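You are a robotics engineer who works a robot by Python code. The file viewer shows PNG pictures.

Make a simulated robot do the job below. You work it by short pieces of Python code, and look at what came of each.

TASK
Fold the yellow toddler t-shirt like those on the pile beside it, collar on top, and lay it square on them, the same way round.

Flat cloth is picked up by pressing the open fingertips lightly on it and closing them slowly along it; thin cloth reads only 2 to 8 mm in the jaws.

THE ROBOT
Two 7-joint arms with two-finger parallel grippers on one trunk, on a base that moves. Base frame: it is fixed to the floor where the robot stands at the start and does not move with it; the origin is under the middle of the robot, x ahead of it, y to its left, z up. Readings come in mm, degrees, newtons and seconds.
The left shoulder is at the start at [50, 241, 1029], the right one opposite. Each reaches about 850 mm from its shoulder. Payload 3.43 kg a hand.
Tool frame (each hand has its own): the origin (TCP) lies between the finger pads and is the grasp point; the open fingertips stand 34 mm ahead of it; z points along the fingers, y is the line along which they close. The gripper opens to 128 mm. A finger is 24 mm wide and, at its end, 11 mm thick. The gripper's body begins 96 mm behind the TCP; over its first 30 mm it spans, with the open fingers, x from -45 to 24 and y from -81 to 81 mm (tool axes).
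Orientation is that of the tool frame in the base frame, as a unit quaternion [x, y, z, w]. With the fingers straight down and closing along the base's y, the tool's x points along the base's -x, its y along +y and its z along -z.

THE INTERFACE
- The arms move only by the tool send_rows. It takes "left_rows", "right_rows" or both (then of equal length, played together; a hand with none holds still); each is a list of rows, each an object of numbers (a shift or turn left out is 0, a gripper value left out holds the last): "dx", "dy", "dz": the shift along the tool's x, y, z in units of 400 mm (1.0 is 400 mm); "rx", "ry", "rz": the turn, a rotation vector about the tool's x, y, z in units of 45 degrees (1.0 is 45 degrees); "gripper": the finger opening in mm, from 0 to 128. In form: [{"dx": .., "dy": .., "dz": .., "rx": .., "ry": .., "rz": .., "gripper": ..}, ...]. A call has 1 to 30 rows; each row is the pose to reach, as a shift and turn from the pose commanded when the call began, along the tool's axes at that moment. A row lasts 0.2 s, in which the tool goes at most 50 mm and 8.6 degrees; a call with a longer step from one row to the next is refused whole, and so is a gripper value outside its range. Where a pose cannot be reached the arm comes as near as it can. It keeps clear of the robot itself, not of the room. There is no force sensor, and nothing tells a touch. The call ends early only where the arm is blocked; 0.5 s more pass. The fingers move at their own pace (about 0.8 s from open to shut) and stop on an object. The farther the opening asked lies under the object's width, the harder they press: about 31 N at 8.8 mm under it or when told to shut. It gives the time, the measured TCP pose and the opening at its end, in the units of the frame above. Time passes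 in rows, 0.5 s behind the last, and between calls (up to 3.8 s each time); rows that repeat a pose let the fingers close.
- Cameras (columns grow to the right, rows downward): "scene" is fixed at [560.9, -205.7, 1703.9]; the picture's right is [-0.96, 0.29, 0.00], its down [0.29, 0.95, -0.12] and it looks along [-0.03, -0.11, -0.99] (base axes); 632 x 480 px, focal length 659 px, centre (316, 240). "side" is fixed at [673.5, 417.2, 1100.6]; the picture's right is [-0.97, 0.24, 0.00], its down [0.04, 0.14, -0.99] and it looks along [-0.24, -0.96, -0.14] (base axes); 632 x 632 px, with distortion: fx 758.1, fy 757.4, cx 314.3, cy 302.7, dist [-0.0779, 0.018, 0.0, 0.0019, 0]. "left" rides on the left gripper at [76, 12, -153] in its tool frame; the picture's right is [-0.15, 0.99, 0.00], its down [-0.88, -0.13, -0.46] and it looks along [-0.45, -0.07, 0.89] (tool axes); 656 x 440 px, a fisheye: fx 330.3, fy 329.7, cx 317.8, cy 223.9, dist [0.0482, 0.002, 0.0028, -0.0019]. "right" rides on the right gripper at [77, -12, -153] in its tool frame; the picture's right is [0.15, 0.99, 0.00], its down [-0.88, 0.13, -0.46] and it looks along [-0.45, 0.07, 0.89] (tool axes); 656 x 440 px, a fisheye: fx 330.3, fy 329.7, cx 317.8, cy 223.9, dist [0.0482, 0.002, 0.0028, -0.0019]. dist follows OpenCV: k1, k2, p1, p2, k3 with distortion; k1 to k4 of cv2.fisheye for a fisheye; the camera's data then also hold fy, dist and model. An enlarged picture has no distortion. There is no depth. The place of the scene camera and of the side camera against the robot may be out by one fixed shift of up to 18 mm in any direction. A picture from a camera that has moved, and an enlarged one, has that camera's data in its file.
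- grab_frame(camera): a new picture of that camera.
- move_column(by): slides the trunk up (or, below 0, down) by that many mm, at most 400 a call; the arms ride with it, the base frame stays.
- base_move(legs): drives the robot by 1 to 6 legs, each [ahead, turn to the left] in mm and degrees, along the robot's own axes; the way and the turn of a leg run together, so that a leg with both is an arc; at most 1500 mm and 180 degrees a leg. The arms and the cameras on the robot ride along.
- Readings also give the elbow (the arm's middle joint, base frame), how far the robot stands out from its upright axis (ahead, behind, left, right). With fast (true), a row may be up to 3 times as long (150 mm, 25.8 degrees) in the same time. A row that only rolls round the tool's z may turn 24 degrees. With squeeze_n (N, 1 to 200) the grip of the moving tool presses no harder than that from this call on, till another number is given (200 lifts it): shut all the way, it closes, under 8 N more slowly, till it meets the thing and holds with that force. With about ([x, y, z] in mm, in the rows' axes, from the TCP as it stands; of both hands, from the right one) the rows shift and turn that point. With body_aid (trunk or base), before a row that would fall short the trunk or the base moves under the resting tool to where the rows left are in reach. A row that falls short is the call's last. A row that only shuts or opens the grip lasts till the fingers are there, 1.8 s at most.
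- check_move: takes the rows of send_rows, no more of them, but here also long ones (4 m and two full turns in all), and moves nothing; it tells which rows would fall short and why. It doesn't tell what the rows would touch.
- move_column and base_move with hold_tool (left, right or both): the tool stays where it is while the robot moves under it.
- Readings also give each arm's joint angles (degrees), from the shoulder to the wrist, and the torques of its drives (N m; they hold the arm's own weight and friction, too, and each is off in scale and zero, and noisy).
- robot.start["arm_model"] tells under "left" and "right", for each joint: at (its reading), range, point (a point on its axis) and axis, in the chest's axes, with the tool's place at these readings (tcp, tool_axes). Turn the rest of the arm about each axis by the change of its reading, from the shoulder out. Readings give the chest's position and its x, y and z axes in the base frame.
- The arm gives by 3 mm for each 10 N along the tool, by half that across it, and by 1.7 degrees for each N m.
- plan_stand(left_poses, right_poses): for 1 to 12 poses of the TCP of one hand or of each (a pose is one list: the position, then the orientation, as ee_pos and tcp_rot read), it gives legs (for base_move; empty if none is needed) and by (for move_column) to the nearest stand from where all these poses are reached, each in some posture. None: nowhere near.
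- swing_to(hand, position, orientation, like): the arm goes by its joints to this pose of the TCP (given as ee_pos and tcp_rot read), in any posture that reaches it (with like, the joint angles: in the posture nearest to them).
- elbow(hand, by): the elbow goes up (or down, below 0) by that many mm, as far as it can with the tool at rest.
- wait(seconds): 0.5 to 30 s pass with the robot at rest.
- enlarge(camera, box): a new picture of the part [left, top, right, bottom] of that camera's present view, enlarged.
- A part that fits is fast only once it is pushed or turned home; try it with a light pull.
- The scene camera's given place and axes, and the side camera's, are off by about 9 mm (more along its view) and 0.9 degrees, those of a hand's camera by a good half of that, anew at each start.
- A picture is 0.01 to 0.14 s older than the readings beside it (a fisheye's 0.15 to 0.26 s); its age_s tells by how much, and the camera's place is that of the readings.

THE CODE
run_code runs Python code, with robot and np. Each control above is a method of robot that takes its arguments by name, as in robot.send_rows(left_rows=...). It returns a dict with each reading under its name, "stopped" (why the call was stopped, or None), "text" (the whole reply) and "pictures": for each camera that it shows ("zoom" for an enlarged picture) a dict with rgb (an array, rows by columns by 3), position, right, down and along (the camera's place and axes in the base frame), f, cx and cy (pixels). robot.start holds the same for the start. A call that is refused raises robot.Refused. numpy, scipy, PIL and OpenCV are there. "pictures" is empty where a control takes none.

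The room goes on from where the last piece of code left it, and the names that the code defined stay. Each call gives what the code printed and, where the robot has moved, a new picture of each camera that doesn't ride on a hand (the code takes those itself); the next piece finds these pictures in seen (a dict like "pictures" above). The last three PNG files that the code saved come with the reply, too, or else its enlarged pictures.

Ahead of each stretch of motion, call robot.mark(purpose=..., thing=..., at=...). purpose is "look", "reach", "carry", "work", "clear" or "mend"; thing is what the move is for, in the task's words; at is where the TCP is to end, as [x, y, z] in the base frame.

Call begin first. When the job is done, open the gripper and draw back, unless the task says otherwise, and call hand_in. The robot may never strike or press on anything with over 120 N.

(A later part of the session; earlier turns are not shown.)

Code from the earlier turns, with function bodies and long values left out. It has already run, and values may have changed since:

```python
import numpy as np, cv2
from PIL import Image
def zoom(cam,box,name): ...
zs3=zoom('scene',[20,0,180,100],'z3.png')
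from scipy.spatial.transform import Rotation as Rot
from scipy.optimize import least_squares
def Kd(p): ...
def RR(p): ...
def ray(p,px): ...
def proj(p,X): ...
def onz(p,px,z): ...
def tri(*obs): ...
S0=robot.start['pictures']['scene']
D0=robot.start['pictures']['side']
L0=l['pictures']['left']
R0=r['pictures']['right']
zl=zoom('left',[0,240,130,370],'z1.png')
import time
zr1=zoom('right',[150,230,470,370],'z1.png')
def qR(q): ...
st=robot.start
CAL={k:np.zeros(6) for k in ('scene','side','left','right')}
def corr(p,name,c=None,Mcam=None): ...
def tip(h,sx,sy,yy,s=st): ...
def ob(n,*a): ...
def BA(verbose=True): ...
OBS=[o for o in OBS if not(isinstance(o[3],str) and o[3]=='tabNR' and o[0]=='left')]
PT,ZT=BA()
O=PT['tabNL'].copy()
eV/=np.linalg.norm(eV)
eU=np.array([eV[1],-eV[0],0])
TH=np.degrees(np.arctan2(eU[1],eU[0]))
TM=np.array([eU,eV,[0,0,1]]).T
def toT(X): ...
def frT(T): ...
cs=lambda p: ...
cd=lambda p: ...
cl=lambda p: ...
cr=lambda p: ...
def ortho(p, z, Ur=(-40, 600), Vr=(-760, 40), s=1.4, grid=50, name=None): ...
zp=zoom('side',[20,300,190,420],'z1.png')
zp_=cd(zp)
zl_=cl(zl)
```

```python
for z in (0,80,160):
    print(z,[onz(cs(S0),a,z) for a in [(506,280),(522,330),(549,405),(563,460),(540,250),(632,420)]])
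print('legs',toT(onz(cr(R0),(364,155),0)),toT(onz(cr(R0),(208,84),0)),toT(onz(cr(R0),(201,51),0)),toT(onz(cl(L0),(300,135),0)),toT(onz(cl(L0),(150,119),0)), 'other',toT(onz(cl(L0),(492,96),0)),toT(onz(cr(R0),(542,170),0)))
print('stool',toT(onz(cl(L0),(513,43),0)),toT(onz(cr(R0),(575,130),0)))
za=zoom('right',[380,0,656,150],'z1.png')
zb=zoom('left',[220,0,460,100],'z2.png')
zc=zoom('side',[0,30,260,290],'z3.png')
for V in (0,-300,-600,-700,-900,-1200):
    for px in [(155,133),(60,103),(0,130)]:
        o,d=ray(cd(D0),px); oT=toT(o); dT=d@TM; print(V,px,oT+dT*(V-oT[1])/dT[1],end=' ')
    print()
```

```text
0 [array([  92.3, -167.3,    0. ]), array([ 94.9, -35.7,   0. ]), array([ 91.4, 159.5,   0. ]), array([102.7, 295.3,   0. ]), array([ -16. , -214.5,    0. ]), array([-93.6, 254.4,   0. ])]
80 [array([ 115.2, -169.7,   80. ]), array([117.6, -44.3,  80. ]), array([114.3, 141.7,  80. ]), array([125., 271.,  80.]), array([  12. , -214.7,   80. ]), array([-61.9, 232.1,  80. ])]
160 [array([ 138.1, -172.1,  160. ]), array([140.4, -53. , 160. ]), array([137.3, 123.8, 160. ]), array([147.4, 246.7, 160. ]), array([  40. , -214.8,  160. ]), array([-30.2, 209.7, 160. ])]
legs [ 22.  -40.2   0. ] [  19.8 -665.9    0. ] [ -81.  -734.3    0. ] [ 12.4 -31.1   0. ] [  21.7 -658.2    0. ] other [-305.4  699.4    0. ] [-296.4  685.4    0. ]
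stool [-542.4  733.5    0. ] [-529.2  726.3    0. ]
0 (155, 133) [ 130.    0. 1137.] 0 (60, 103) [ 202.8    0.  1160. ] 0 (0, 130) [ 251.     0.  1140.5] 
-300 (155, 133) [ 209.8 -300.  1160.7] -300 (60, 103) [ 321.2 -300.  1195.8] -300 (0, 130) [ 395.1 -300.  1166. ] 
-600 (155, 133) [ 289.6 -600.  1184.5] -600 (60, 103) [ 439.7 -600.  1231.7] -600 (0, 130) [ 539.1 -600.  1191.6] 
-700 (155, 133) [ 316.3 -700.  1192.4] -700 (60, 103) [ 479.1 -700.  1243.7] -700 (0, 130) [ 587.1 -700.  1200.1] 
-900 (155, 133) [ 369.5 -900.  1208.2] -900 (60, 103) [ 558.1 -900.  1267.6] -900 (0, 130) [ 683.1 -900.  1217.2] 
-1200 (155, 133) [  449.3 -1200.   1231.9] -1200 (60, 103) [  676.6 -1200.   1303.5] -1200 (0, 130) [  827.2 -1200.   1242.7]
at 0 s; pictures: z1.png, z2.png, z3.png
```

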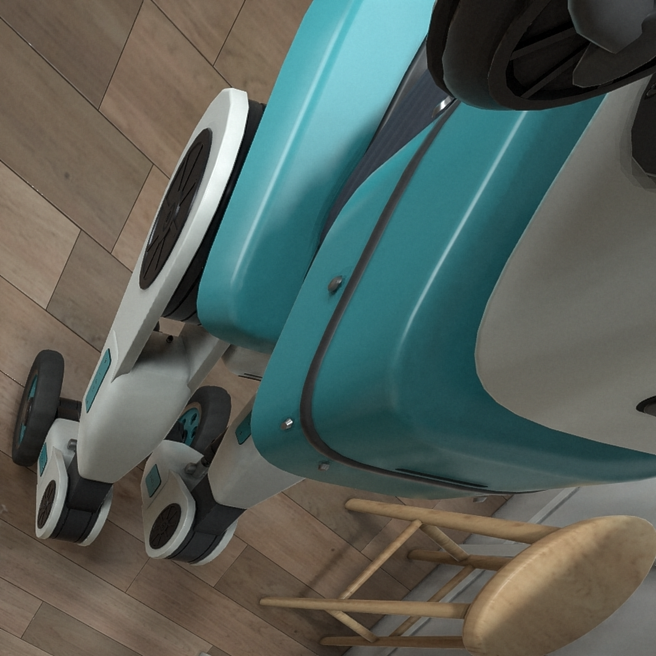

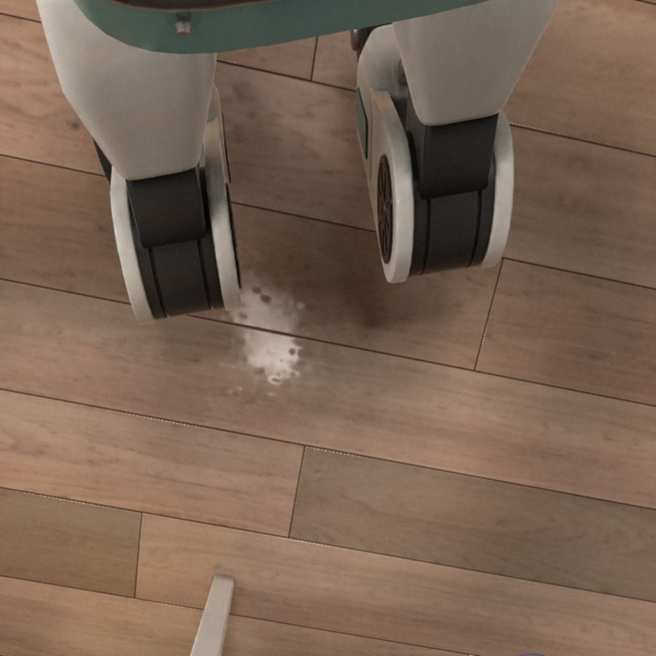

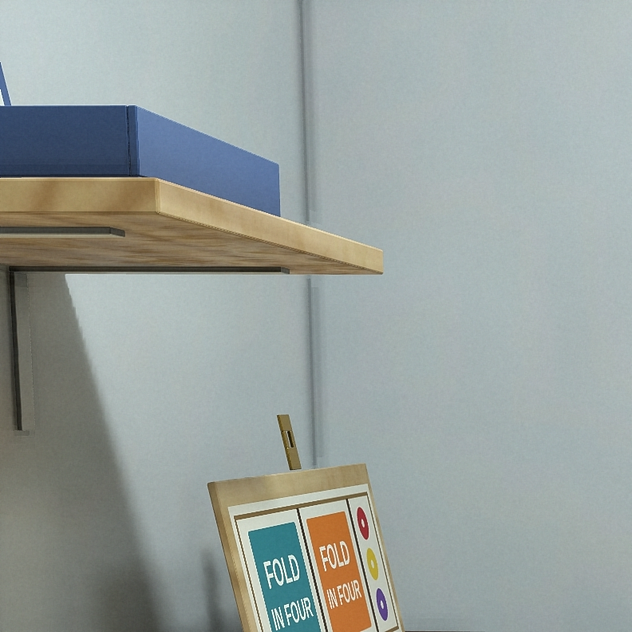

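```python
za['B']=qR(st['right_tcp_rot']); zb['B']=qR(st['left_tcp_rot'])
print('pelvis stud',tri((cr(za),(325,467)),(cl(zb),(183,27))))
print('knee',tri((cr(za),(100,545)),(cl(zb),(222,315))),tri((cr(za),(50,538)),(cl(zb),(140,320))))
AM=robot.start['arm_model']
def fk(h,q,full=False):
    m=AM[h]; R=np.eye(3); t=np.zeros(3); pts=[];axs=[]
    for i in range(7):
        a=np.array(m['axis'][i],float);a/=np.linalg.norm(a);p=np.array(m['point'][i],float)
        pts.append(R@p+t);axs.append(R@a)
        Ri=Rot.from_rotvec(a*np.radians(q[i]-m['at'][i])).as_matrix()
        t=R@(p-Ri@p)+t; R=R@Ri
    P=R@np.array(m['tcp'])+t; M=R@np.array(m['tool_axes']).T
    return (P,M,np.array(pts),np.array(axs)) if full else (P,M)
def ik(h,P,M,q0,it=60,center=0.15):
    rg=np.array(AM[h]['range']); q=np.array(q0,float); mid=rg.mean(1); hw=(rg[:,1]-rg[:,0])/2
    for k in range(it):
        p,m,pts,axs=fk(h,q,True)
        e=np.r_[P-p,200*Rot.from_matrix(M@m.T).as_rotvec()]
        J=np.vstack([np.cross(axs,p-pts).T,200*axs.T])
        Ji=J.T@np.linalg.inv(J@J.T+100*np.eye(6))
        dq=np.degrees(Ji@e)
        if k<it-8:
            x=(q-mid)/hw; dq+=(np.eye(7)-np.linalg.pinv(J)@J)@(-center*100*x**7)
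        dq*=min(1,20/np.abs(dq).max()); q=np.clip(q+dq,rg[:,0],rg[:,1])
    p,m,pts,axs=fk(h,q,True)
    return q,np.linalg.norm(np.r_[P-p,200*Rot.from_matrix(M@m.T).as_rotvec()]),np.minimum(q-rg[:,0],rg[:,1]-q).min(),pts[3]
def oriT(xyaw,tilt=0,tdir=0):
    # tool x heading (deg from +U toward +V), fingers down, then leaned by tilt toward heading tdir
    a=np.radians(xyaw); x=np.array([np.cos(a),np.sin(a),0]); z=np.array([0,0,-1.]); M=np.array([x,np.cross(z,x),z]).T
    d=np.array([np.cos(np.radians(tdir)),np.sin(np.radians(tdir)),0])
    return Rot.from_rotvec(np.cross(z,d)*np.radians(tilt)).as_matrix()@M
def keyposes(u1=60):
    z=ZT
    K=[('F1p',(188,-76,z),(188,-420,z),90,-90,0),('F1t',(230,-76,z+160),(230,-420,z+160),90,-90,10),('F1e',(u1+15,-76,z+8),(u1+15,-420,z+8),90,-90,35),
       ('F2p',(u1+170,-76,z),(u1+170,-420,z),90,-90,0),('F2t',(u1+15,-76,z+140),(u1+15,-420,z+140),90,-90,-5),('F2e',(u1+155,-76,z+10),(u1+155,-420,z+10),90,-90,-30),
       ('F3p',(u1+14,-235,z),(u1+156,-235,z),180,0,0),('F3t',(u1+14,-235,z+200),(u1+156,-235,z+200),180,0,0),
       ('F3s',(465,-512,z+215),(465,-654,z+215),90,-90,62),('F3e',(305,-512,z+45),(305,-654,z+45),90,-90,55)]
    return K
def evalstand(U,V,hd,zc,K,verbose=False):
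    Rb=Rot.from_euler('z',hd,degrees=True).as_matrix(); out={}
    for hi,h in enumerate(('left','right')):
        q=np.array([30,30,0,90,0,30,0.]) if False else np.array(AM[h]['at']); res=[]
        for k in K:
            M=oriT(k[3+hi],k[5]); P=np.array(k[1+hi],float)-34*M[:,2]
            q,e,mg,el=ik(h,Rb.T@(P-[U,V,zc]),Rb.T@M,q)
            res.append(round(mg) if e<2 else -round(e))
            if verbose: print(h,k[0],q.round(0),round(e,1),'elbow',(Rb@el+[U,V,zc]).round(0))
        out[h]=res
    return out
t0=time.time()
for U in (-230,-290):
  for V in (-330,-400):
    for zc in (1100,1200):
        print(U,V,zc,evalstand(U,V,0,zc,keyposes(70)))
print(time.time()-t0)
```

```text
pelvis stud (array([137.9, -75.3, 833. ]), [1.7, 1.7])
knee (array([204. , -87.8, 468. ]), [5.1, 5.1]) (array([ 197.7, -170.4,  419.4]), [0.5, 0.5])
-230 -330 1100 {'left': [-146, -150, -225, -185, -117, -303, -37, -8, -478, -511], 'right': [-127, -105, -197, -178, -46, -307, -565, -549, 2, -29]}
-230 -330 1200 {'left': [-137, -143, -109, -166, -114, -248, 22, 17, -85, -36], 'right': [-176, -100, -323, -228, -57, -364, -604, -547, 0, -108]}
-230 -400 1100 {'left': [-187, -190, -159, -215, -165, -330, 4, 10, -379, -406], 'right': [-180, -157, -258, -225, -98, -339, -609, -592, -2, -23]}
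-230 -400 1200 {'left': [-181, -185, -105, -204, -166, -278, 16, 12, 6, 6], 'right': [-227, -157, -432, -271, -116, -394, -646, -591, 2, -99]}
-290 -330 1100 {'left': [-172, -177, -84, -198, -125, -290, 28, 25, -215, -23], 'right': [-187, -163, -107, -247, -92, -379, -620, -848, -31, -14]}
-290 -330 1200 {'left': [-171, -168, -33, -201, -137, -322, 33, 29, -233, -54], 'right': [-237, -159, -218, -297, -103, -430, -656, -609, 3, -85]}
-290 -400 1100 {'left': [-208, -212, -49, -157, -171, -194, -192, -208, -416, -404], 'right': [-233, -212, -197, -287, -139, -405, -660, -914, -42, -3]}
-290 -400 1200 {'left': [-208, -205, -57, -234, -181, -349, 28, 24, -23, 6], 'right': [-278, -210, -299, -332, -155, -454, -694, -647, -19, -84]}
4.040261507034302
at 0 s; pictures: none, as the robot has not moved
```

```python
def rotm(a,t):
    K=np.array([[0,-a[2],a[1]],[a[2],0,-a[0]],[-a[1],a[0],0]]); return np.eye(3)+np.sin(t)*K+(1-np.cos(t))*K@K
_AX={h:[np.array(a)/np.linalg.norm(a) for a in AM[h]['axis']] for h in AM}; _PP={h:np.array(AM[h]['point'],float) for h in AM}
def fk(h,q,full=False):
    m=AM[h]; R=np.eye(3); t=np.zeros(3); pts=[];axs=[]
    for i in range(7):
        a=_AX[h][i];p=_PP[h][i]
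        pts.append(R@p+t);axs.append(R@a)
        Ri=rotm(a,np.radians(q[i]-m['at'][i])); t=R@(p-Ri@p)+t; R=R@Ri
    P=R@np.array(m['tcp'])+t; M=R@np.array(m['tool_axes']).T
    return (P,M,np.array(pts),np.array(axs)) if full else (P,M)
for h in AM:
    P,M,pts,axs=fk(h,np.zeros(7),True); print(h,P,'\n',M,'\n',pts,'\n',axs)
rng=np.random.default_rng(0)
def allik(h,P,M,n=12):
    rg=np.array(AM[h]['range']); S=[]
    for i in range(n):
        q,e,mg,el=ik(h,P,M,rng.uniform(rg[:,0],rg[:,1])*0.8+0.2*rg.mean(1),it=40)
        if e<2 and not any(np.abs(q-s[0]).max()<25 for s in S): S.append((q,mg,el))
    return sorted(S,key=lambda s:-s[1])
U,V,zc=-250,-350,1180
for hi,h in enumerate(('left','right')):
    for k in keyposes(70):
        M=oriT(k[3+hi],k[5]); P=np.array(k[1+hi],float)-34*M[:,2]
        print(h,k[0],[(s[0].round(0).astype(int).tolist(),round(s[1])) for s in allik(h,P-[U,V,zc],M)][:3])
```

```text
left [  50.   241.2 -846. ] 
 [[-1.  0. -0.]
 [ 0.  1. -0.]
 [ 0. -0. -1.]] 
 [[  50.   176.7    0. ]
 [  50.   241.1    0. ]
 [  50.   241.1  -92.9]
 [  70.   241.1 -310. ]
 [  49.9  241.1 -406. ]
 [  49.9  241.1 -610. ]
 [  49.9  241.1 -665. ]] 
 [[ 0. -1.  0.]
 [ 1.  0.  0.]
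 [ 0.  0.  1.]
 [ 0. -1.  0.]
 [ 0.  0.  1.]
 [-0. -1.  0.]
 [ 0.  0.  1.]]
right [  50.  -241.2 -845.9] 
 [[-1. -0. -0.]
 [-0.  1. -0.]
 [ 0. -0. -1.]] 
 [[  50.  -176.8    0. ]
 [  50.  -241.2    0. ]
 [  50.  -241.2  -93. ]
 [  70.  -241.2 -310. ]
 [  50.  -241.2 -406. ]
 [  50.  -241.2 -609.9]
 [  50.  -241.2 -664.9]] 
 [[ 0. -1.  0.]
 [-1.  0.  0.]
 [-0.  0. -1.]
 [ 0. -1. -0.]
 [-0. -0. -1.]
 [ 0. -1.  0.]
 [-0. -0. -1.]]
left F1p [([66, 55, -80, 105, 75, -84, -41], 31), ([87, 55, -106, 105, -97, 72, 141], 31), ([45, 49, -51, 105, -116, 98, 134], 17)]
left F1t [([110, 57, -106, 109, -88, 81, 141], 31), ([86, 58, -77, 109, 84, -94, -40], 21), ([-45, 133, 40, 109, 107, -62, -42], 14)]
left F1e []
left F2p [([81, 49, -98, 91, 84, -76, -46], 39), ([81, 49, -97, 91, -96, 76, 134], 38), ([56, 45, -61, 91, -113, 94, 129], 21)]
left F2t [([101, 67, -96, 126, -80, 93, 149], 18), ([88, 67, -82, 126, 97, -98, -30], 17)]
left F2e [([86, 24, -115, 46, -64, 97, 108], 18), ([79, 26, -98, 46, 102, -102, -70], 13), ([86, -17, 117, 46, 60, 95, 66], 6)]
left F3p [([79, 36, -102, 122, -107, 80, -92], 22), ([63, 37, -84, 122, 66, -92, 84], 22)]
left F3t [([123, 35, -107, 124, -66, 79, -98], 20), ([108, 37, -91, 124, 108, -90, 86], 20), ([-50, 147, 66, 124, 118, -73, 79], 0)]
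left F3s []
left F3e [([51, -17, -83, 69, -6, -85, -7], 6)]
right F1p [([62, 23, -75, 96, 65, -96, -21], 19), ([64, 23, -78, 96, -113, 94, 159], 13), ([102, 15, -126, 96, -80, 56, 164], 8)]
right F1t [([97, 25, -91, 100, 87, -89, -15], 26)]
right F1e [([-13, 4, -48, 137, -32, -97, -56], 7), ([-25, -8, -41, 137, 141, 86, 110], 7), ([83, 13, -124, 137, 32, -96, 44], 7)]
right F2p [([86, 19, -105, 83, 88, -73, -25], 42), ([62, 18, -70, 82, -117, 96, 149], 19)]
right F2t [([101, 28, -96, 117, 103, -85, -2], 27), ([129, 18, -125, 117, -56, 59, 166], 6)]
right F2e [([81, -3, -109, 28, -63, 99, 120], 16), ([77, -3, -92, 28, 100, -103, -58], 12), ([72, -4, -71, 28, -101, 109, 122], 6)]
right F3p [([74, -14, -88, 52, 75, -85, -114], 9), ([74, -14, -87, 52, -107, 86, 66], 9), ([86, -15, -110, 52, -81, 73, 66], 8)]
right F3t [([103, -13, -92, 54, 103, -93, -113], 10), ([104, -13, -94, 54, -75, 93, 67], 10)]
right F3s [([47, 43, -35, 97, 27, -60, -54], 47), ([79, 56, -82, 97, 32, -48, -28], 47), ([36, 15, -3, 97, 13, -71, -85], 38)]
right F3e [([40, 68, -70, 119, 5, -51, -11], 25), ([0, 37, -12, 119, 12, -57, -59], 25), ([-1, 6, 9, 119, 12, -64, -95], 25)]
at 0 s; pictures: none, as the robot has not moved
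```

```python
def Rx(t): c,s=np.cos(t),np.sin(t); return np.array([[1,0,0],[0,c,-s],[0,s,c]])
def Ry(t): c,s=np.cos(t),np.sin(t); return np.array([[c,0,s],[0,1,0],[-s,0,c]])
def Rz(t): c,s=np.cos(t),np.sin(t); return np.array([[c,-s,0],[s,c,0],[0,0,1]])
T0=np.diag([-1.,1,-1]); RG=np.array(AM['left']['range'])
_q4=np.radians(np.linspace(0,150,601)); _w=np.array([np.array([20,0,-310.])+Ry(-t)@np.array([-20,0,-300.]) for t in _q4]); _d=np.linalg.norm(_w,axis=1); _i0=_d.argmax()
SW=np.radians(np.arange(-180,180,3.))
def aik(h,P,M,br):
    # all swivels; returns q (n,7), margin, elbow
    sg=1 if h=='left' else -1; S=np.array([50,sg*241.15,0]); W=P-236*M[:,2]-S; d=np.linalg.norm(W)
    if d>_d.max()-1 or d<_d[-1]: return None
    q4=np.interp(-d,-_d[_i0:],_q4[_i0:]); w=np.array([20,0,-310.])+Ry(-q4)@np.array([-20,0,-300.])
    a=w/np.linalg.norm(w); b=np.array([0,1.,0]); F0=np.array([a,b,np.cross(a,b)]).T
    A=W/d; B0=np.cross([0,0,1.],A); B0/=np.linalg.norm(B0); C0=np.cross(A,B0)
    B=np.cos(SW)[:,None]*B0+np.sin(SW)[:,None]*C0; F=np.stack([np.tile(A,(len(SW),1)),B,np.cross(A,B)],2); R=F@F0.T
    q2=np.arcsin(np.clip(-R[:,1,2],-1,1)); q1=np.arctan2(R[:,0,2],R[:,2,2]); q3=np.arctan2(R[:,1,0],R[:,1,1])
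    Rw=np.transpose(R@Ry(-q4),(0,2,1))@(M@T0.T)
    t6=np.arccos(np.clip(Rw[:,2,2],-1,1))*(-br); s=np.sign(t6)
    q5=np.arctan2(s*Rw[:,1,2],s*Rw[:,0,2]); q7=np.arctan2(s*Rw[:,2,1],-s*Rw[:,2,0])
    q=np.degrees(np.c_[-q1,sg*q2,sg*q3,np.full(len(SW),q4),sg*q5,-t6,sg*q7])
    mg=np.minimum(q-RG[:,0],RG[:,1]-q).min(1); el=S+R@np.array([20,0,-310.])
    return q,mg,el
for h in AM:
    P,M=fk(h,AM[h]['at']); q,mg,el=aik(h,P,M,1); i=np.abs(q-AM[h]['at']).sum(1).argmin(); print(q[i],AM[h]['at'])
def best(h,stand,tipT,M,br):
    U,V,hd,zc=stand; Rb=Rz(np.radians(hd)); P=np.array(tipT,float)-34*M[:,2]
    s=aik(h,Rb.T@(P-[U,V,zc]),Rb.T@M,br)
    if s is None: return -99,None
    q,mg,el=s; sg=1 if h=='left' else -1
    mg=np.where(sg*el[:,1]>130,mg,-90); i=mg.argmax(); return mg[i],q[i]
def table(stand,K,br,flipL=0,flipR=0):
    return [[int(best(h,stand,k[1+hi],oriT(k[3+hi]+((flipL,flipR)[hi] if k[0][:2]!='F3' else 0),k[5]),br)[0]) for k in K] for hi,h in enumerate(('left','right'))]
print([k[0] for k in keyposes()])
for u1 in (70,110):
 for U in (-240,-290):
  for V in (-250,-330):
    for zc in (1130,1220):
        print(u1,U,V,zc,'flip',table((U,V,0,zc),keyposes(u1),-1),'\n                      same',table((U,V,0,zc),keyposes(u1),1,180,180))
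```

```text
[ 129.1   -7.5  -76.9   56.6  -58.7  115.1 -104.1] [129.02, -7.55, -76.74, 56.62, -58.81, 115.13, -104.06]
[  82.4   62.   -27.3  106.4  -72.7  144.2 -128.8] [-1.15, 116.63, 29.97, 106.36, -54.91, 106.58, -150.77]
['F1p', 'F1t', 'F1e', 'F2p', 'F2t', 'F2e', 'F3p', 'F3t', 'F3s', 'F3e']
70 -240 -250 1130 flip [[35, 35, -99, 39, 18, 21, 28, 33, -99, -90], [35, 35, -99, 39, 18, 21, 30, 28, 50, 25]] 
                      same [[35, 35, -99, 39, 18, 21, 28, 33, -99, -90], [35, 35, -99, 39, 18, 21, 30, 28, 35, 18]]
70 -240 -250 1220 flip [[41, 33, 1, 42, 16, 24, 34, 28, -99, -99], [41, 33, 2, 42, 16, 24, 29, 30, 52, 35]] 
                      same [[41, 33, 1, 42, 16, 24, 34, 28, -99, -99], [41, 33, 2, 42, 16, 24, 29, 30, 22, 14]]
70 -240 -330 1130 flip [[34, 32, -99, 39, 17, 20, 18, 24, -90, -90], [39, 37, -1, 38, 24, 20, 15, 14, 44, 18]] 
                      same [[34, 32, -99, 39, 17, 20, 18, 24, -90, -90], [39, 37, -1, 38, 24, 20, 15, 14, 24, 3]]
70 -240 -330 1220 flip [[40, 31, 0, 44, 15, 24, 25, 18, -90, -90], [42, 38, 9, 42, 22, 22, 13, 15, 46, 28]] 
                      same [[40, 31, -11, 44, 15, 24, 25, 18, -90, -90], [42, 38, 9, 42, 22, 22, 13, 15, 11, 0]]
70 -290 -250 1130 flip [[39, 35, -3, 38, 29, 9, 38, 36, -99, -99], [39, 35, -3, 38, 29, -99, 26, 23, 64, 34]] 
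                      same [[39, 35, -3, 38, 29, 9, 38, 36, -99, -99], [39, 35, -3, 38, 29, -99, 26, 23, 41, 18]]
70 -290 -250 1220 flip [[42, 38, 7, 44, 27, -99, 37, 37, -99, -99], [42, 38, 8, 44, 27, -99, 23, 26, 66, 44]] 
                      same [[42, 38, 0, 44, 27, -99, 37, 37, -99, -99], [42, 38, 1, 44, 27, -99, 23, 26, 27, 13]]
70 -290 -330 1130 flip [[39, 34, -5, 38, 28, 11, 28, 33, -99, -90], [38, 36, 4, 39, 35, -99, 9, 6, 58, 28]] 
                      same [[39, 34, -5, 38, 28, 11, 28, 33, -99, -90], [38, 36, 4, 39, 35, -99, 9, 6, 28, 5]]
70 -290 -330 1220 flip [[44, 38, 6, 44, 26, -99, 34, 28, -99, -90], [42, 39, 14, 39, 33, -99, -90, 10, 60, 38]] 
                      same [[44, 38, -8, 44, 26, -99, 34, 28, -99, -90], [42, 39, 13, 39, 33, -99, -90, 10, 15, -1]]
110 -240 -250 1130 flip [[35, 35, -5, 38, 27, 14, 36, 36, -99, -90], [35, 35, -4, 38, 27, 14, 27, 24, 50, 25]] 
                      same [[35, 35, -5, 38, 27, 14, 36, 37, -99, -90], [35, 35, -4, 38, 27, 14, 27, 24, 35, 18]]
110 -240 -250 1220 flip [[41, 33, 6, 43, 25, -99, 38, 35, -99, -99], [41, 33, 6, 43, 25, -99, 25, 27, 52, 35]] 
                      same [[41, 33, 0, 43, 25, -99, 38, 35, -99, -99], [41, 33, 1, 43, 25, -99, 25, 27, 22, 14]]
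110 -240 -330 1130 flip [[34, 32, -99, 38, 25, 14, 26, 31, -90, -90], [39, 37, 3, 39, 33, -99, 11, 8, 44, 18]] 
                      same [[34, 32, -99, 38, 25, 14, 26, 31, -90, -90], [39, 37, 3, 39, 33, -99, 11, 8, 24, 3]]
110 -240 -330 1220 flip [[40, 31, 4, 44, 23, -99, 32, 26, -90, -90], [42, 38, 13, 40, 31, -99, 7, 11, 46, 28]] 
                      same [[40, 31, -10, 44, 23, -99, 32, 26, -90, -90], [42, 38, 13, 40, 31, -99, 7, 11, 11, 0]]
110 -290 -250 1130 flip [[39, 35, 3, 38, 32, -99, 37, 34, -99, -99], [39, 35, 3, 38, 32, -99, 20, 17, 64, 34]] 
                      same [[39, 35, 3, 38, 32, -99, 37, 34, -99, -99], [39, 35, 3, 38, 32, -99, 20, 17, 41, 18]]
110 -290 -250 1220 flip [[42, 38, 13, 43, 35, -99, 37, 37, -99, -99], [42, 38, 13, 43, 36, -99, 16, 20, 66, 44]] 
                      same [[42, 38, 3, 43, 35, -99, 37, 37, -99, -99], [42, 38, 4, 43, 36, -99, 16, 20, 27, 13]]
110 -290 -330 1130 flip [[39, 34, 1, 38, 27, -99, 37, 33, -99, -90], [38, 36, 10, 36, 34, -99, -99, -99, 58, 28]] 
                      same [[39, 34, 1, 38, 27, -99, 37, 33, -99, -90], [38, 36, 10, 36, 34, -99, -99, -99, 28, 5]]
110 -290 -330 1220 flip [[44, 38, 11, 43, 32, -99, 41, 37, -99, -90], [42, 39, 20, 33, 37, -99, -99, -90, 60, 38]] 
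                      same [[44, 38, -2, 43, 32, -99, 41, 37, -99, -90], [42, 39, 14, 33, 37, -99, -99, -90, 15, -1]]
at 0 s; pictures: none, as the robot has not moved
```

```python
def keyposes(u1=70):
    z=ZT
    return [('F1p',(188,-76,z),(188,-420,z),90,-90,0),('F1t',(230,-76,z+160),(230,-420,z+160),90,-90,5),('F1e',(u1+15,-76,z+8),(u1+15,-420,z+8),90,-90,22),
       ('F2p',(u1+170,-76,z),(u1+170,-420,z),90,-90,0),('F2t',(u1+15,-76,z+140),(u1+15,-420,z+140),90,-90,-5),('F2e',(u1+155,-76,z+10),(u1+155,-420,z+10),90,-90,-30),
       ('F3p',(u1+14,-235,z),(u1+156,-235,z),180,0,0),('F3t',(u1+14,-235,z+200),(u1+156,-235,z+200),180,0,0),
       ('F3s',(460,-512,z+215),(460,-654,z+215),90,-90,62),('F3e',(305,-512,z+45),(305,-654,z+45),90,-90,55)]
res=[]
for u1 in (60,80):
  K=keyposes(u1)
  for U in (-230,-250,-270):
    for V in (-270,-300,-330,-360):
      for zc in (1130,1170,1210):
        t1=table((U,V,0,zc),K[:8],1,180,180); m1=min(min(t1[0]),min(t1[1]))
        b=max([(min(map(min,table((U,V,hd,zc),K[8:],1))),hd) for hd in (-15,-22,-30,-37)])
        bf=max([(min(map(min,table((U,V,hd,zc),K[8:],-1))),hd) for hd in (-15,-22,-30,-37)])
        res.append((min(m1,b[0]),u1,U,V,zc,m1,b,bf,t1))
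res.sort(key=lambda r:-r[0])
for r_ in res[:14]: print(r_)
K=keyposes(70)
for br in (1,-1):
  for hi,h in enumerate(('left','right')):
    for k in K[8:]: print(br,h,k[0],best(h,(-250,-320,-28,1170),k[1+hi],oriT(k[3+hi],k[5]),br))
print(table((-250,-300,0,1170),K[:8],1,0,0))
```

```text
(4, 60, -270, -270, 1210, 4, (15, -30), (24, -30), [[42, 37, 4, 43, 20, 21, 34, 29], [41, 37, 7, 43, 22, 20, 24, 25]])
(4, 60, -270, -300, 1210, 4, (10, -30), (25, -30), [[43, 36, 4, 43, 19, 21, 31, 25], [41, 37, 9, 42, 24, 18, 18, 20]])
(4, 80, -250, -270, 1210, 4, (14, -30), (22, -30), [[41, 37, 4, 43, 20, 21, 34, 29], [41, 37, 7, 43, 22, 20, 24, 25]])
(4, 80, -250, -300, 1210, 4, (12, -37), (24, -30), [[41, 35, 4, 43, 19, 21, 31, 25], [41, 37, 9, 42, 24, 18, 18, 20]])
(1, 60, -250, -270, 1210, 1, (14, -30), (22, -30), [[41, 37, 1, 43, 15, 24, 31, 25], [41, 37, 4, 42, 17, 24, 25, 27]])
(1, 60, -250, -300, 1210, 1, (12, -37), (24, -30), [[41, 35, 1, 43, 15, 24, 27, 22], [41, 37, 7, 42, 20, 24, 20, 21]])
(1, 60, -250, -360, 1210, 1, (3, -37), (25, -22), [[41, 35, 1, 43, 15, 23, 21, 15], [41, 38, 13, 40, 26, 17, 7, 9]])
(1, 80, -230, -270, 1210, 1, (17, -37), (22, -37), [[37, 35, 1, 43, 15, 24, 31, 25], [39, 37, 4, 42, 17, 24, 25, 27]])
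(1, 80, -230, -300, 1210, 1, (11, -37), (22, -30), [[36, 35, 1, 43, 15, 24, 27, 22], [41, 37, 7, 42, 20, 24, 20, 21]])
(1, 80, -230, -360, 1210, 1, (1, -37), (23, -22), [[37, 34, 1, 43, 15, 23, 21, 15], [41, 38, 13, 40, 26, 17, 7, 9]])
(0, 60, -250, -330, 1210, 0, (7, -37), (23, -22), [[41, 36, 0, 43, 14, 24, 24, 18], [41, 38, 10, 41, 22, 22, 14, 15]])
(0, 60, -270, -270, 1170, 0, (13, -30), (24, -30), [[40, 34, 0, 40, 20, 20, 31, 31], [40, 35, 3, 40, 22, 19, 25, 24]])
(0, 60, -270, -300, 1170, 0, (13, -30), (25, -30), [[40, 34, 0, 40, 19, 20, 27, 27], [40, 36, 5, 40, 24, 19, 19, 19]])
(0, 60, -270, -330, 1170, 0, (9, -30), (24, -22), [[40, 34, 0, 40, 19, 19, 24, 24], [40, 37, 8, 40, 27, 17, 13, 13]])
1 left F3s (np.float64(15.36116034953477), array([ 112.1,    7.2, -129.8,   79.4, -124.9,   72. , -156.6]))
1 left F3e (np.float64(24.473123538622175), array([  90. ,    3. , -122.2,   91.7, -138. ,   90.5, -139. ]))
1 right F3s (np.float64(34.33874794147481), array([  87.3,   11.3,  -90.9,   59.2, -126.4,   31.7,  130.3]))
1 right F3e (np.float64(7.805890572762365), array([  51.8,   30. ,  -69.2,   93.1, -156.2,   45. ,  132.8]))
-1 left F3s (np.float64(32.987110029771614), array([ 102.4,   13.1, -114. ,   79.4,   43.1,  -80.9,   15.5]))
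-1 left F3e (np.float64(24.473123538622175), array([  90. ,    3. , -122.2,   91.7,   42. ,  -90.5,   41. ]))
-1 right F3s (np.float64(34.33874794147481), array([ 87.3,  11.3, -90.9,  59.2,  53.6, -31.7, -49.7]))
-1 right F3e (np.float64(50.851528792655984), array([ 69.1,  32.3, -93. ,  93.1,  22.1, -38.9, -25.9]))
[[26, 28, -2, 32, 17, 21, 26, 26], [17, 21, 4, 23, 13, 21, 20, 20]]
at 0 s; pictures: none, as the robot has not moved
```

```python
def legs_end(p,legs):
    x,y,t=p
    for a,b in legs:
        n=50
        for i in range(n):
            t+=b/n/2; x+=a/n*np.cos(np.radians(t)); y+=a/n*np.sin(np.radians(t)); t+=b/n/2
    return np.array([x,y,t])
p0=np.array(st['robot x, y, heading']); g=frT([-262,-275,0]); goal=np.array([g[0],g[1],TH])
mk=lambda x:[[50,x[0]],[x[1],0],[60,goal[2]-p0[2]-x[0]]]
s=least_squares(lambda x:(legs_end(p0,mk(x))-goal)[:2],[-60,280]); legs=[[round(float(a),1),round(float(b),1)] for a,b in mk(s.x)]
print(legs,goal)
robot.mark(purpose='reach',thing='yellow toddler t-shirt',at=frT([188,-76,ZT+34]).round(0).tolist())
t0=time.time()
st=robot.base_move(legs=legs); print(st['text']); print(time.time()-t0)
def hand(h):
    r=robot.grab_frame(camera=h); p=r['pictures'][h]; p['B']=qR(st[h+'_tcp_rot']); return p
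def hzoom(h,box,name):
    p=zoom(h,box,name); p['B']=qR(st[h+'_tcp_rot']); return p
L1=hand('left');R1=hand('right')
Image.fromarray(np.vstack([L1['rgb'],R1['rgb']])).save('h.png')
```

```text
[[50.0, -64.4], [282.0, 0.0], [60.0, 47.0]] [ 202.4 -318.1  -17.4]
time: 7.2
left_ee_pos: [535.9, -491.1, 1124.8]
left_tcp_rot: [0.147, 0.989, 0.0, -0.001]
left_gripper_width: 128.0
left_joint angles: [129.0, -7.5, -76.7, 56.7, -58.9, 115.1, -104.0]
left_joint torques: [13.99, 4.63, 3.21, -1.75, -0.03, 0.03, -0.02]
left_elbow: [532.0, -223.0, 1224.0]
right_ee_pos: [407.3, -781.8, 1037.1]
right_tcp_rot: [0.148, 0.989, 0.0, 0.0]
right_gripper_width: 128.0
right_joint angles: [-1.2, 116.7, 30.0, 106.3, -54.9, 106.6, -150.8]
right_joint torques: [5.89, 7.85, 5.22, -3.01, 0.02, 0.12, 0.09]
right_elbow: [126.0, -826.0, 1176.0]
trunk travel left (down, up): [-200.0, 201.0]
robot x, y, heading: [208.0, -314.6, -16.9]
stands out: [410.0, 280.0, 300.0, 580.0]
chest position: [208.0, -314.2, 1028.7]
chest axes: [[0.9569, -0.2904, 0.0], [0.2904, 0.9569, 0.0], [0.0, 0.0001, 1.0]]
7.504553556442261
at 7 s; pictures: scene, side, h.png
```

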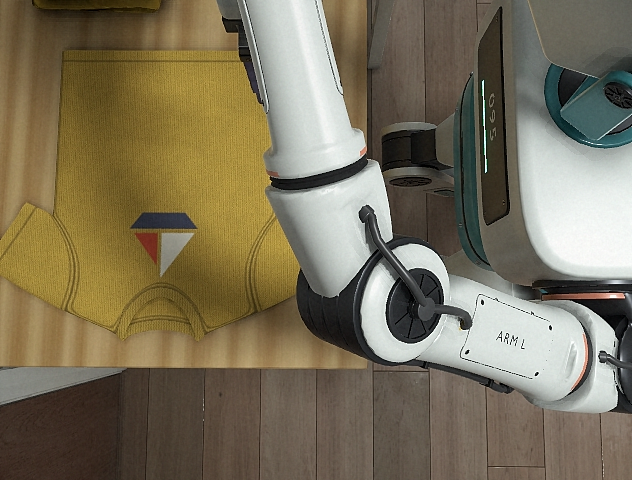

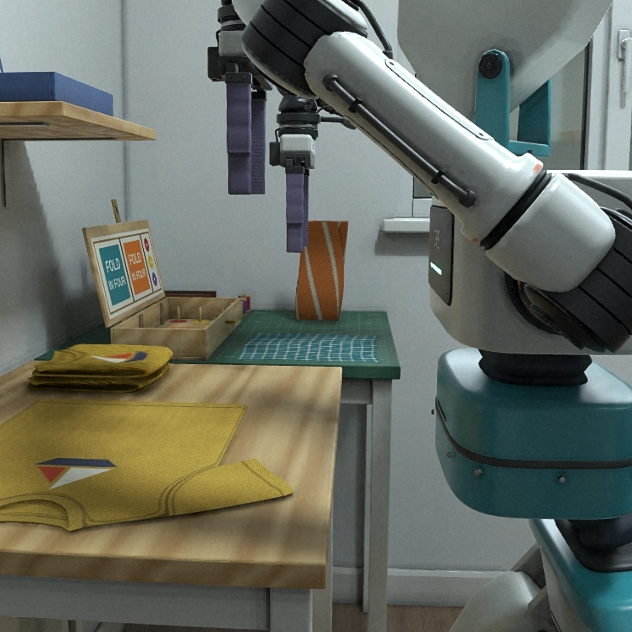

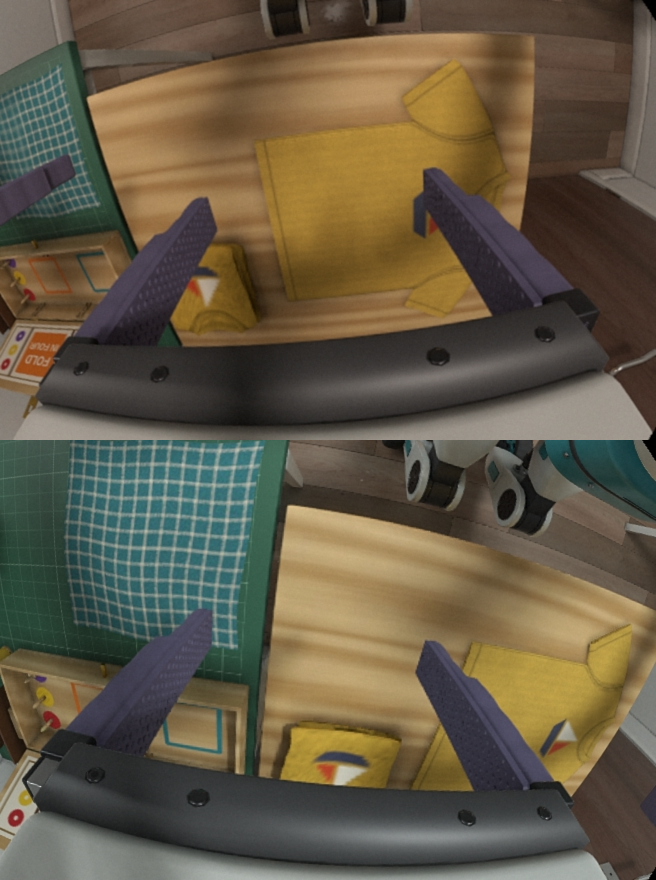

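```python
a1=hzoom('left',[240,20,550,330],'z1.png')
a2=hzoom('right',[260,50,500,350],'z2.png')
a3=hzoom('right',[450,140,656,350],'z3.png')
print(toT([208,-314.6,0]))
```

```text
[-257.7 -270.     0. ]
at 7 s; pictures: z1.png, z2.png, z3.png
```

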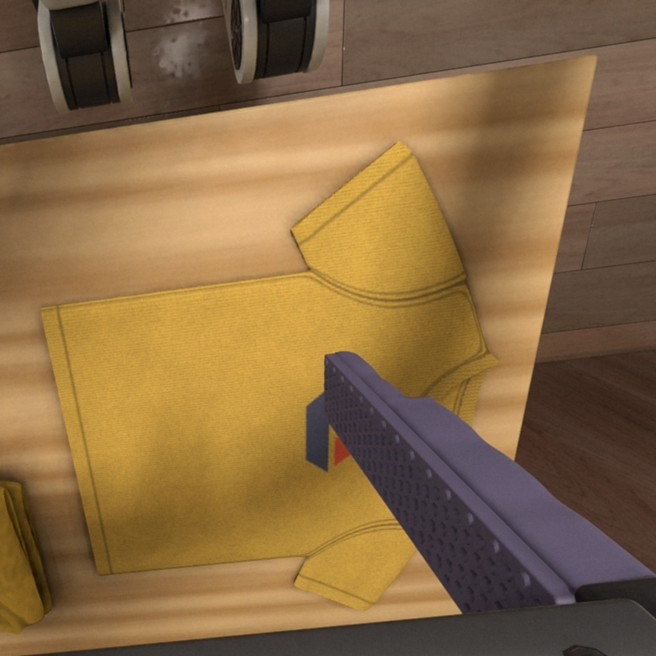

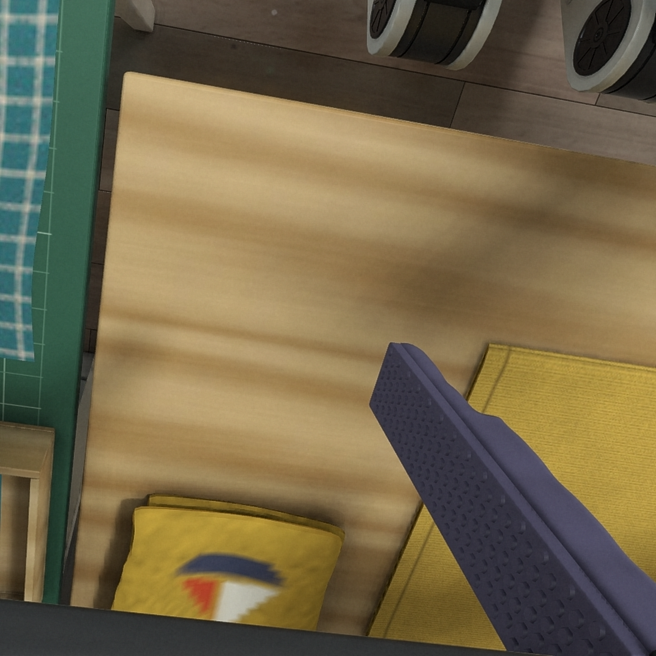

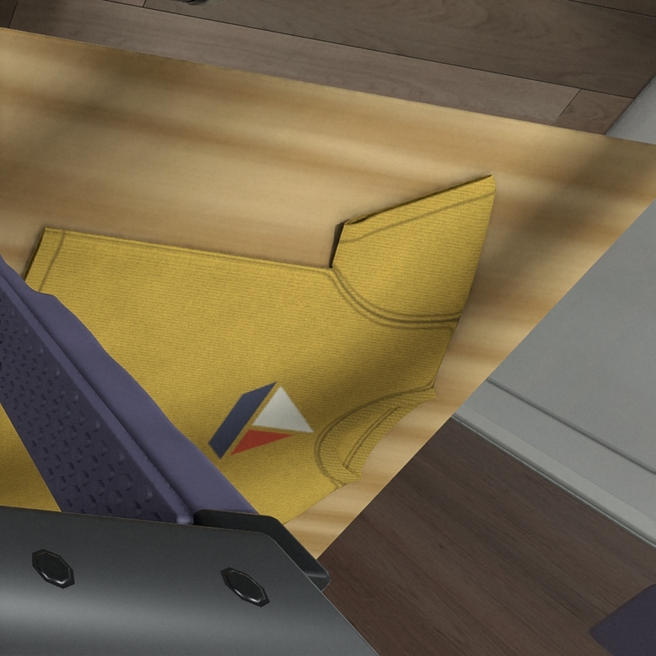

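```python
OBS=[o for o in OBS if not(isinstance(o[3],str) and o[3]=='neckN' and o[0]=='scene')]
ob('slvT',('left',a1,(402,141)),('right',a3,(494,175)))
ob('slvL',('left',a1,(292,231)),('right',a3,(345,223)))
ob('hemN',('left',a1,(41,308)),('right',a3,(46,227)),('right',a2,(489,344)))
ob('hemF',('left',a1,(99,575)))
ob('neckN',('left',a1,(499,360)))
ob('shN',('left',a1,(466,280)),('right',a3,(459,322)))
ob('hullF',('left',a1,(328,472)),('right',a3,(221,459)))
ob('hullN',('right',a3,(277,381)))
ob('sailW',('right',a3,(281,385)))
ob('sail',('right',a3,(315,434)))
ob('tabNL',('left',a1,(597,55)))
ob('tabNR',('right',a2,(124,72)),('left',L1,(88,97)))
PT,ZT=BA()
for k,v in PT.items(): print(k,toT(v))
robot.mark(purpose='reach',thing='yellow toddler t-shirt',at=frT([188,-76,ZT+34]).round(0).tolist())
st=robot.move_column(by=165); print(st['text'])
L2=hand('left');R2=hand('right')
b1=hzoom('right',[260,200,440,380],'z1.png')
b2=hzoom('left',[170,180,330,340],'z2.png')
Image.fromarray(np.vstack([L2['rgb'],R2['rgb']])).save('h.png')
```

```text
scene [11.35, -11.47, -18.28, -0.05, -0.42, 0.09]
side [8.86, -6.25, -7.9, 0.06, 0.23, 0.02]
left [0.62, 3.0, 3.72, 0.32, 0.09, -0.69]
right [-1.31, 0.93, 3.03, -0.4, 0.09, -0.31]
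zt 800.3562612068981 1.5371381299134605 cost 33.27737786311877
  res right slvT [-2.3 -0.3]
  res scene pit [ 1.6 -0.2]
  res right pit [-0.1  2.9]
  res left slvL [-0.6 -3.5]
  res right shN [ 0.5 -5.2]
hemF [ 424.1 -432.8  805.7]
hemN [ 124.6 -433.8  804.7]
hullF [ 319.4 -183.7  806. ]
hullN [ 227.9 -183.9  805.9]
neckN [223.3 -32.9 804. ]
pit [ 122.1 -202.6  804.5]
sail [ 275.9 -117.2  806.2]
sailW [ 231.7 -178.   805.8]
shN [146.  -72.7 803.9]
slvL [  86.  -219.3  807.4]
slvT [  36.1 -134.6  805. ]
tabNL [ -1.   -0.1 800.3]
tabNR [   0.9 -698.4  800.3]
time: 9.8
left_ee_pos: [536.5, -491.1, 1288.9]
left_tcp_rot: [0.146, 0.989, -0.001, -0.001]
left_gripper_width: 128.0
left_joint angles: [128.9, -7.4, -76.9, 57.0, -58.8, 114.9, -103.9]
left_joint torques: [14.21, 4.22, 3.56, -1.97, 0.02, 0.11, -0.06]
left_elbow: [533.0, -223.0, 1389.0]
right_ee_pos: [407.4, -782.1, 1201.0]
right_tcp_rot: [0.148, 0.989, 0.0, 0.0]
right_gripper_width: 128.0
right_joint angles: [-1.0, 116.5, 29.7, 106.5, -55.0, 106.4, -150.7]
right_joint torques: [5.91, 8.76, 5.6, -3.39, 0.09, 0.15, 0.02]
right_elbow: [125.9, -827.0, 1341.0]
trunk travel left (down, up): [-365.0, 36.0]
robot x, y, heading: [208.1, -314.7, -16.9]
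stands out: [410.0, 280.0, 300.0, 590.0]
chest position: [208.1, -314.4, 1194.2]
chest axes: [[0.957, -0.2901, -0.0001], [0.2901, 0.957, 0.0001], [0.0001, -0.0001, 1.0]]
at 10 s; pictures: scene, side, z1.png, z2.png, h.png
```

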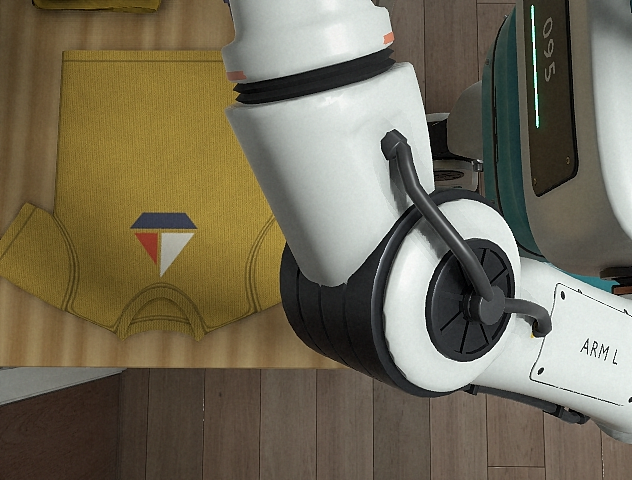

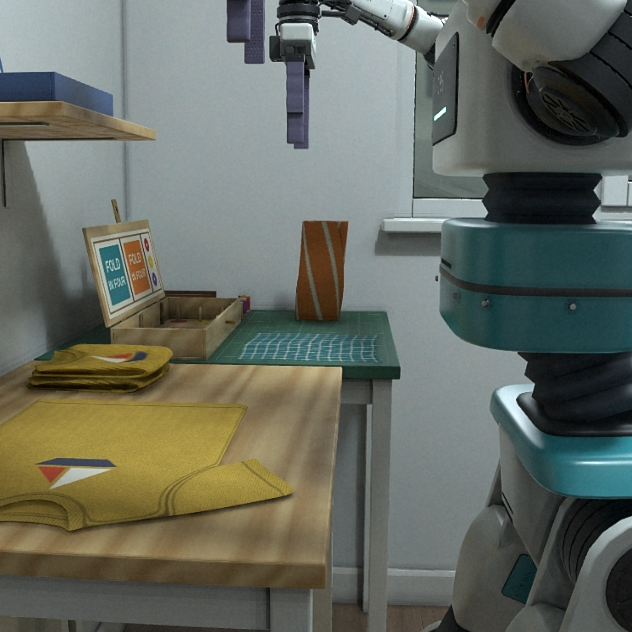

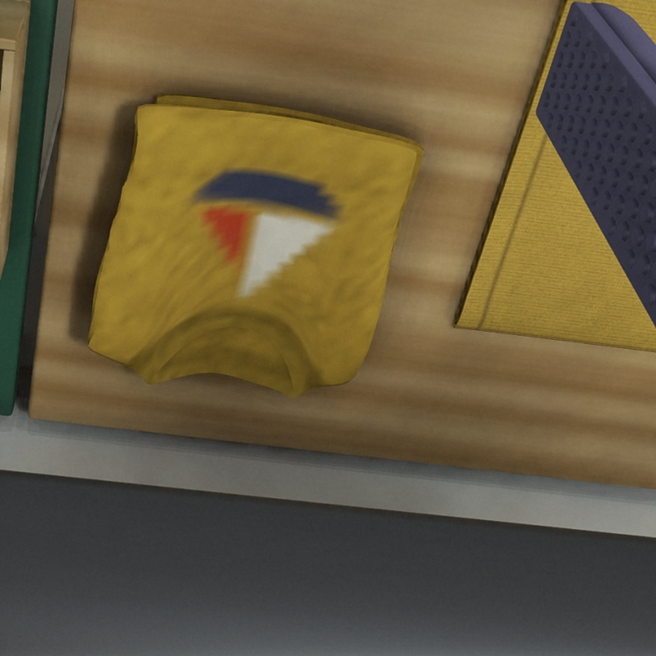

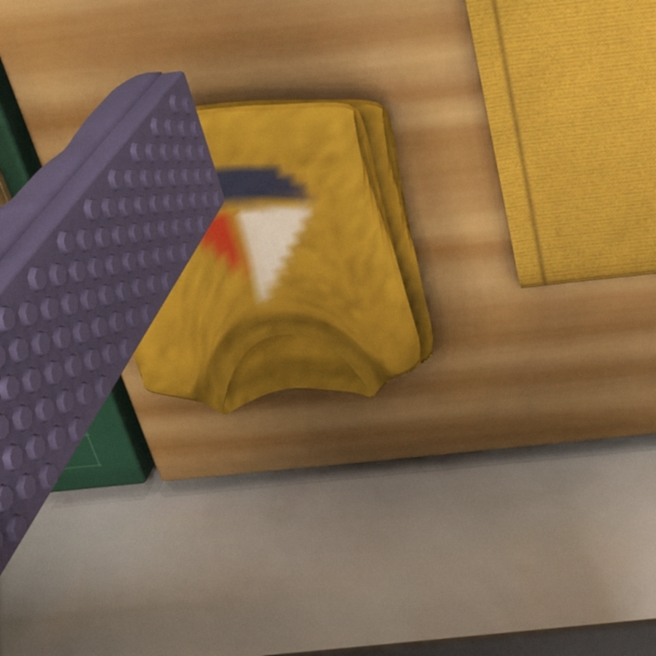

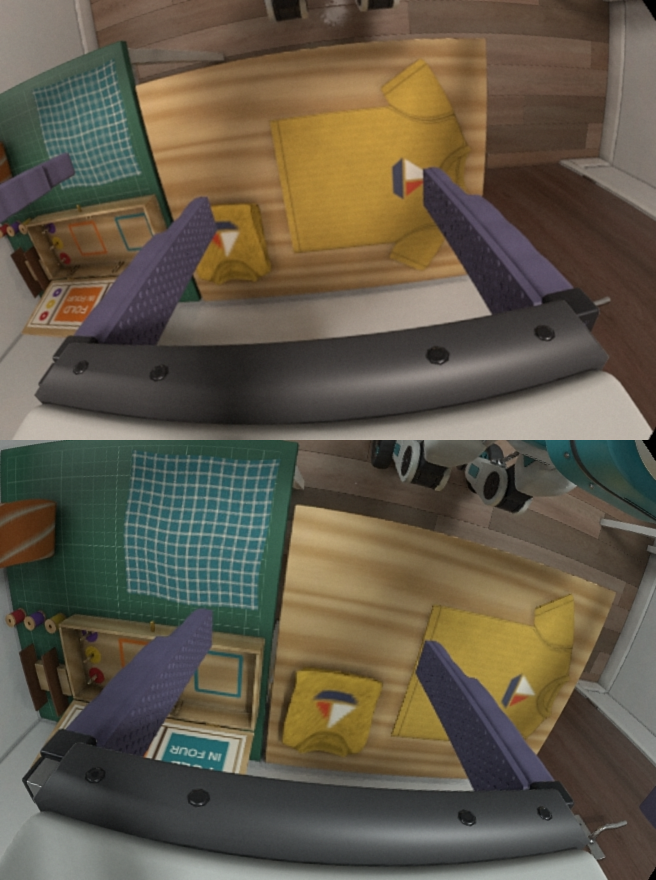

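```python
i1=ortho(cr(b1),833,Ur=(240,520),Vr=(-720,-440),s=2.2,grid=20)
i2=ortho(cl(b2),833,Ur=(240,520),Vr=(-720,-440),s=2.2,grid=20)
Image.fromarray(np.hstack([i1,i2])).save('o1.png')
for n,a,b in [('neck R',(150,384),(227,413)),('neck L',(298,396),(374,397)),('sail',(241,298),(261,303)),('sh R',(89,346),(144,387)),('sh L',(356,378),(421,365)),('fold L',(419,152),(355,105))]:
    X,e=tri((cr(b1),a),(cl(b2),b)); print(n,toT(X),e)
from scipy.spatial.transform import Slerp
CMD={h:(np.array(st[h+'_ee_pos'],float),qR(st[h+'_tcp_rot'])) for h in ('left','right')}
def pose(tipT,xyaw,tilt=0,tdir=0):
    M=TM@oriT(xyaw,tilt,tdir); return frT(tipT)-34*M[:,2],M
def rows_for(h,poses,grips=None,base=None):
    P0,M0=CMD[h] if base is None else base; out=[]
    for i,(P,M) in enumerate(poses):
        d=M0.T@(P-P0)/400; rv=np.degrees(Rot.from_matrix(M0.T@M).as_rotvec())/45
        r=dict(dx=d[0],dy=d[1],dz=d[2],rx=rv[0],ry=rv[1],rz=rv[2]); 
        if grips is not None and grips[i] is not None: r['gripper']=grips[i]
        out.append({k:float(v) for k,v in r.items()})
    return out
def tipT(h,s=None):
    s=st if s is None else s; M=qR(s[h+'_tcp_rot']); return toT(np.array(s[h+'_ee_pos'])+34*M[:,2])
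def yawtilt(h,s=None):
    s=st if s is None else s; M=TM.T@qR(s[h+'_tcp_rot']); return np.degrees([np.arctan2(M[1,0],M[0,0]),np.arcsin(M[0,2]),np.arcsin(M[1,2])])
def show(s=None):
    s=st if s is None else s
    print('t',s['time'],'stopped',s['stopped'],'chest',toT(s['chest position']))
    for h in('left','right'): print(h,'tip',tipT(h,s),'yaw/leanU/leanV',yawtilt(h,s),'w',s[h+'_gripper_width'],'q',s[h+'_joint angles'],'tq',s[h+'_joint torques'],'el',toT(s[h+'_elbow']))
show()
def sm(t): return t*t*(3-2*t)
def approach(n=20):
    out={}
    for h,tgt,y1 in (('left',(188,-76,850),270),('right',(188,-418,850),90)):
        a=tipT(h); y0=yawtilt(h)[0]%360; ps=[]
        for i in range(1,n+1):
            t=i/n; e=0.5*t+0.5*sm(t); exy=sm(min(1,t*1.15))*0.6+0.4*min(1,t*1.15)
            p=a+(np.array(tgt)-a)*np.array([exy,exy,e]); ps.append(pose(p,y0+(y1-y0)*e))
        out[h]=ps
    return out
AP=approach()
c=robot.check_move(left_rows=rows_for('left',AP['left']),right_rows=rows_for('right',AP['right'])); print(c['text'])
```

```text
neck R [ 475.1 -622.8  831.5] [0.0, 0.0]
neck L [ 471.6 -529.4  832.5] [1.4, 1.4]
sail [ 395.4 -579.2  837.4] [0.2, 0.2]
sh R [ 445.1 -664.   838. ] [0.2, 0.2]
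sh L [ 451.6 -496.4  832.4] [1.5, 1.5]
fold L [ 281.4 -498.8  835. ] [0.9, 0.9]
t 9.8 stopped None chest [-257.7 -269.8 1194.2]
left tip [ 108.5 -340.  1254.9] yaw/leanU/leanV [-179.4   -0.1   -0.1] w 128.0 q [128.9, -7.4, -76.9, 57.0, -58.8, 114.9, -103.9] tq [14.21, 4.22, 3.56, -1.97, 0.02, 0.11, -0.06] el [  24.9  -85.2 1389. ]
right tip [  72.6 -656.2 1167. ] yaw/leanU/leanV [-179.6    0.     0. ] w 128.0 q [-1.0, 116.5, 29.7, 106.5, -55.0, 106.4, -150.7] tq [5.91, 8.76, 5.6, -3.39, 0.09, 0.15, 0.02] el [-182.5 -783.4 1341. ]
right hand would fall short: row 17, 18, 19, 20 (row 17: joint 1, 2 at its end (1 is at the shoulder); short by 14.0 mm and 3.0 degrees; another posture of the arm reaches the last pose; with body_aid the robot looks for a place from which the rows are in reach)
at 10 s; pictures: scene, side, o1.png
```

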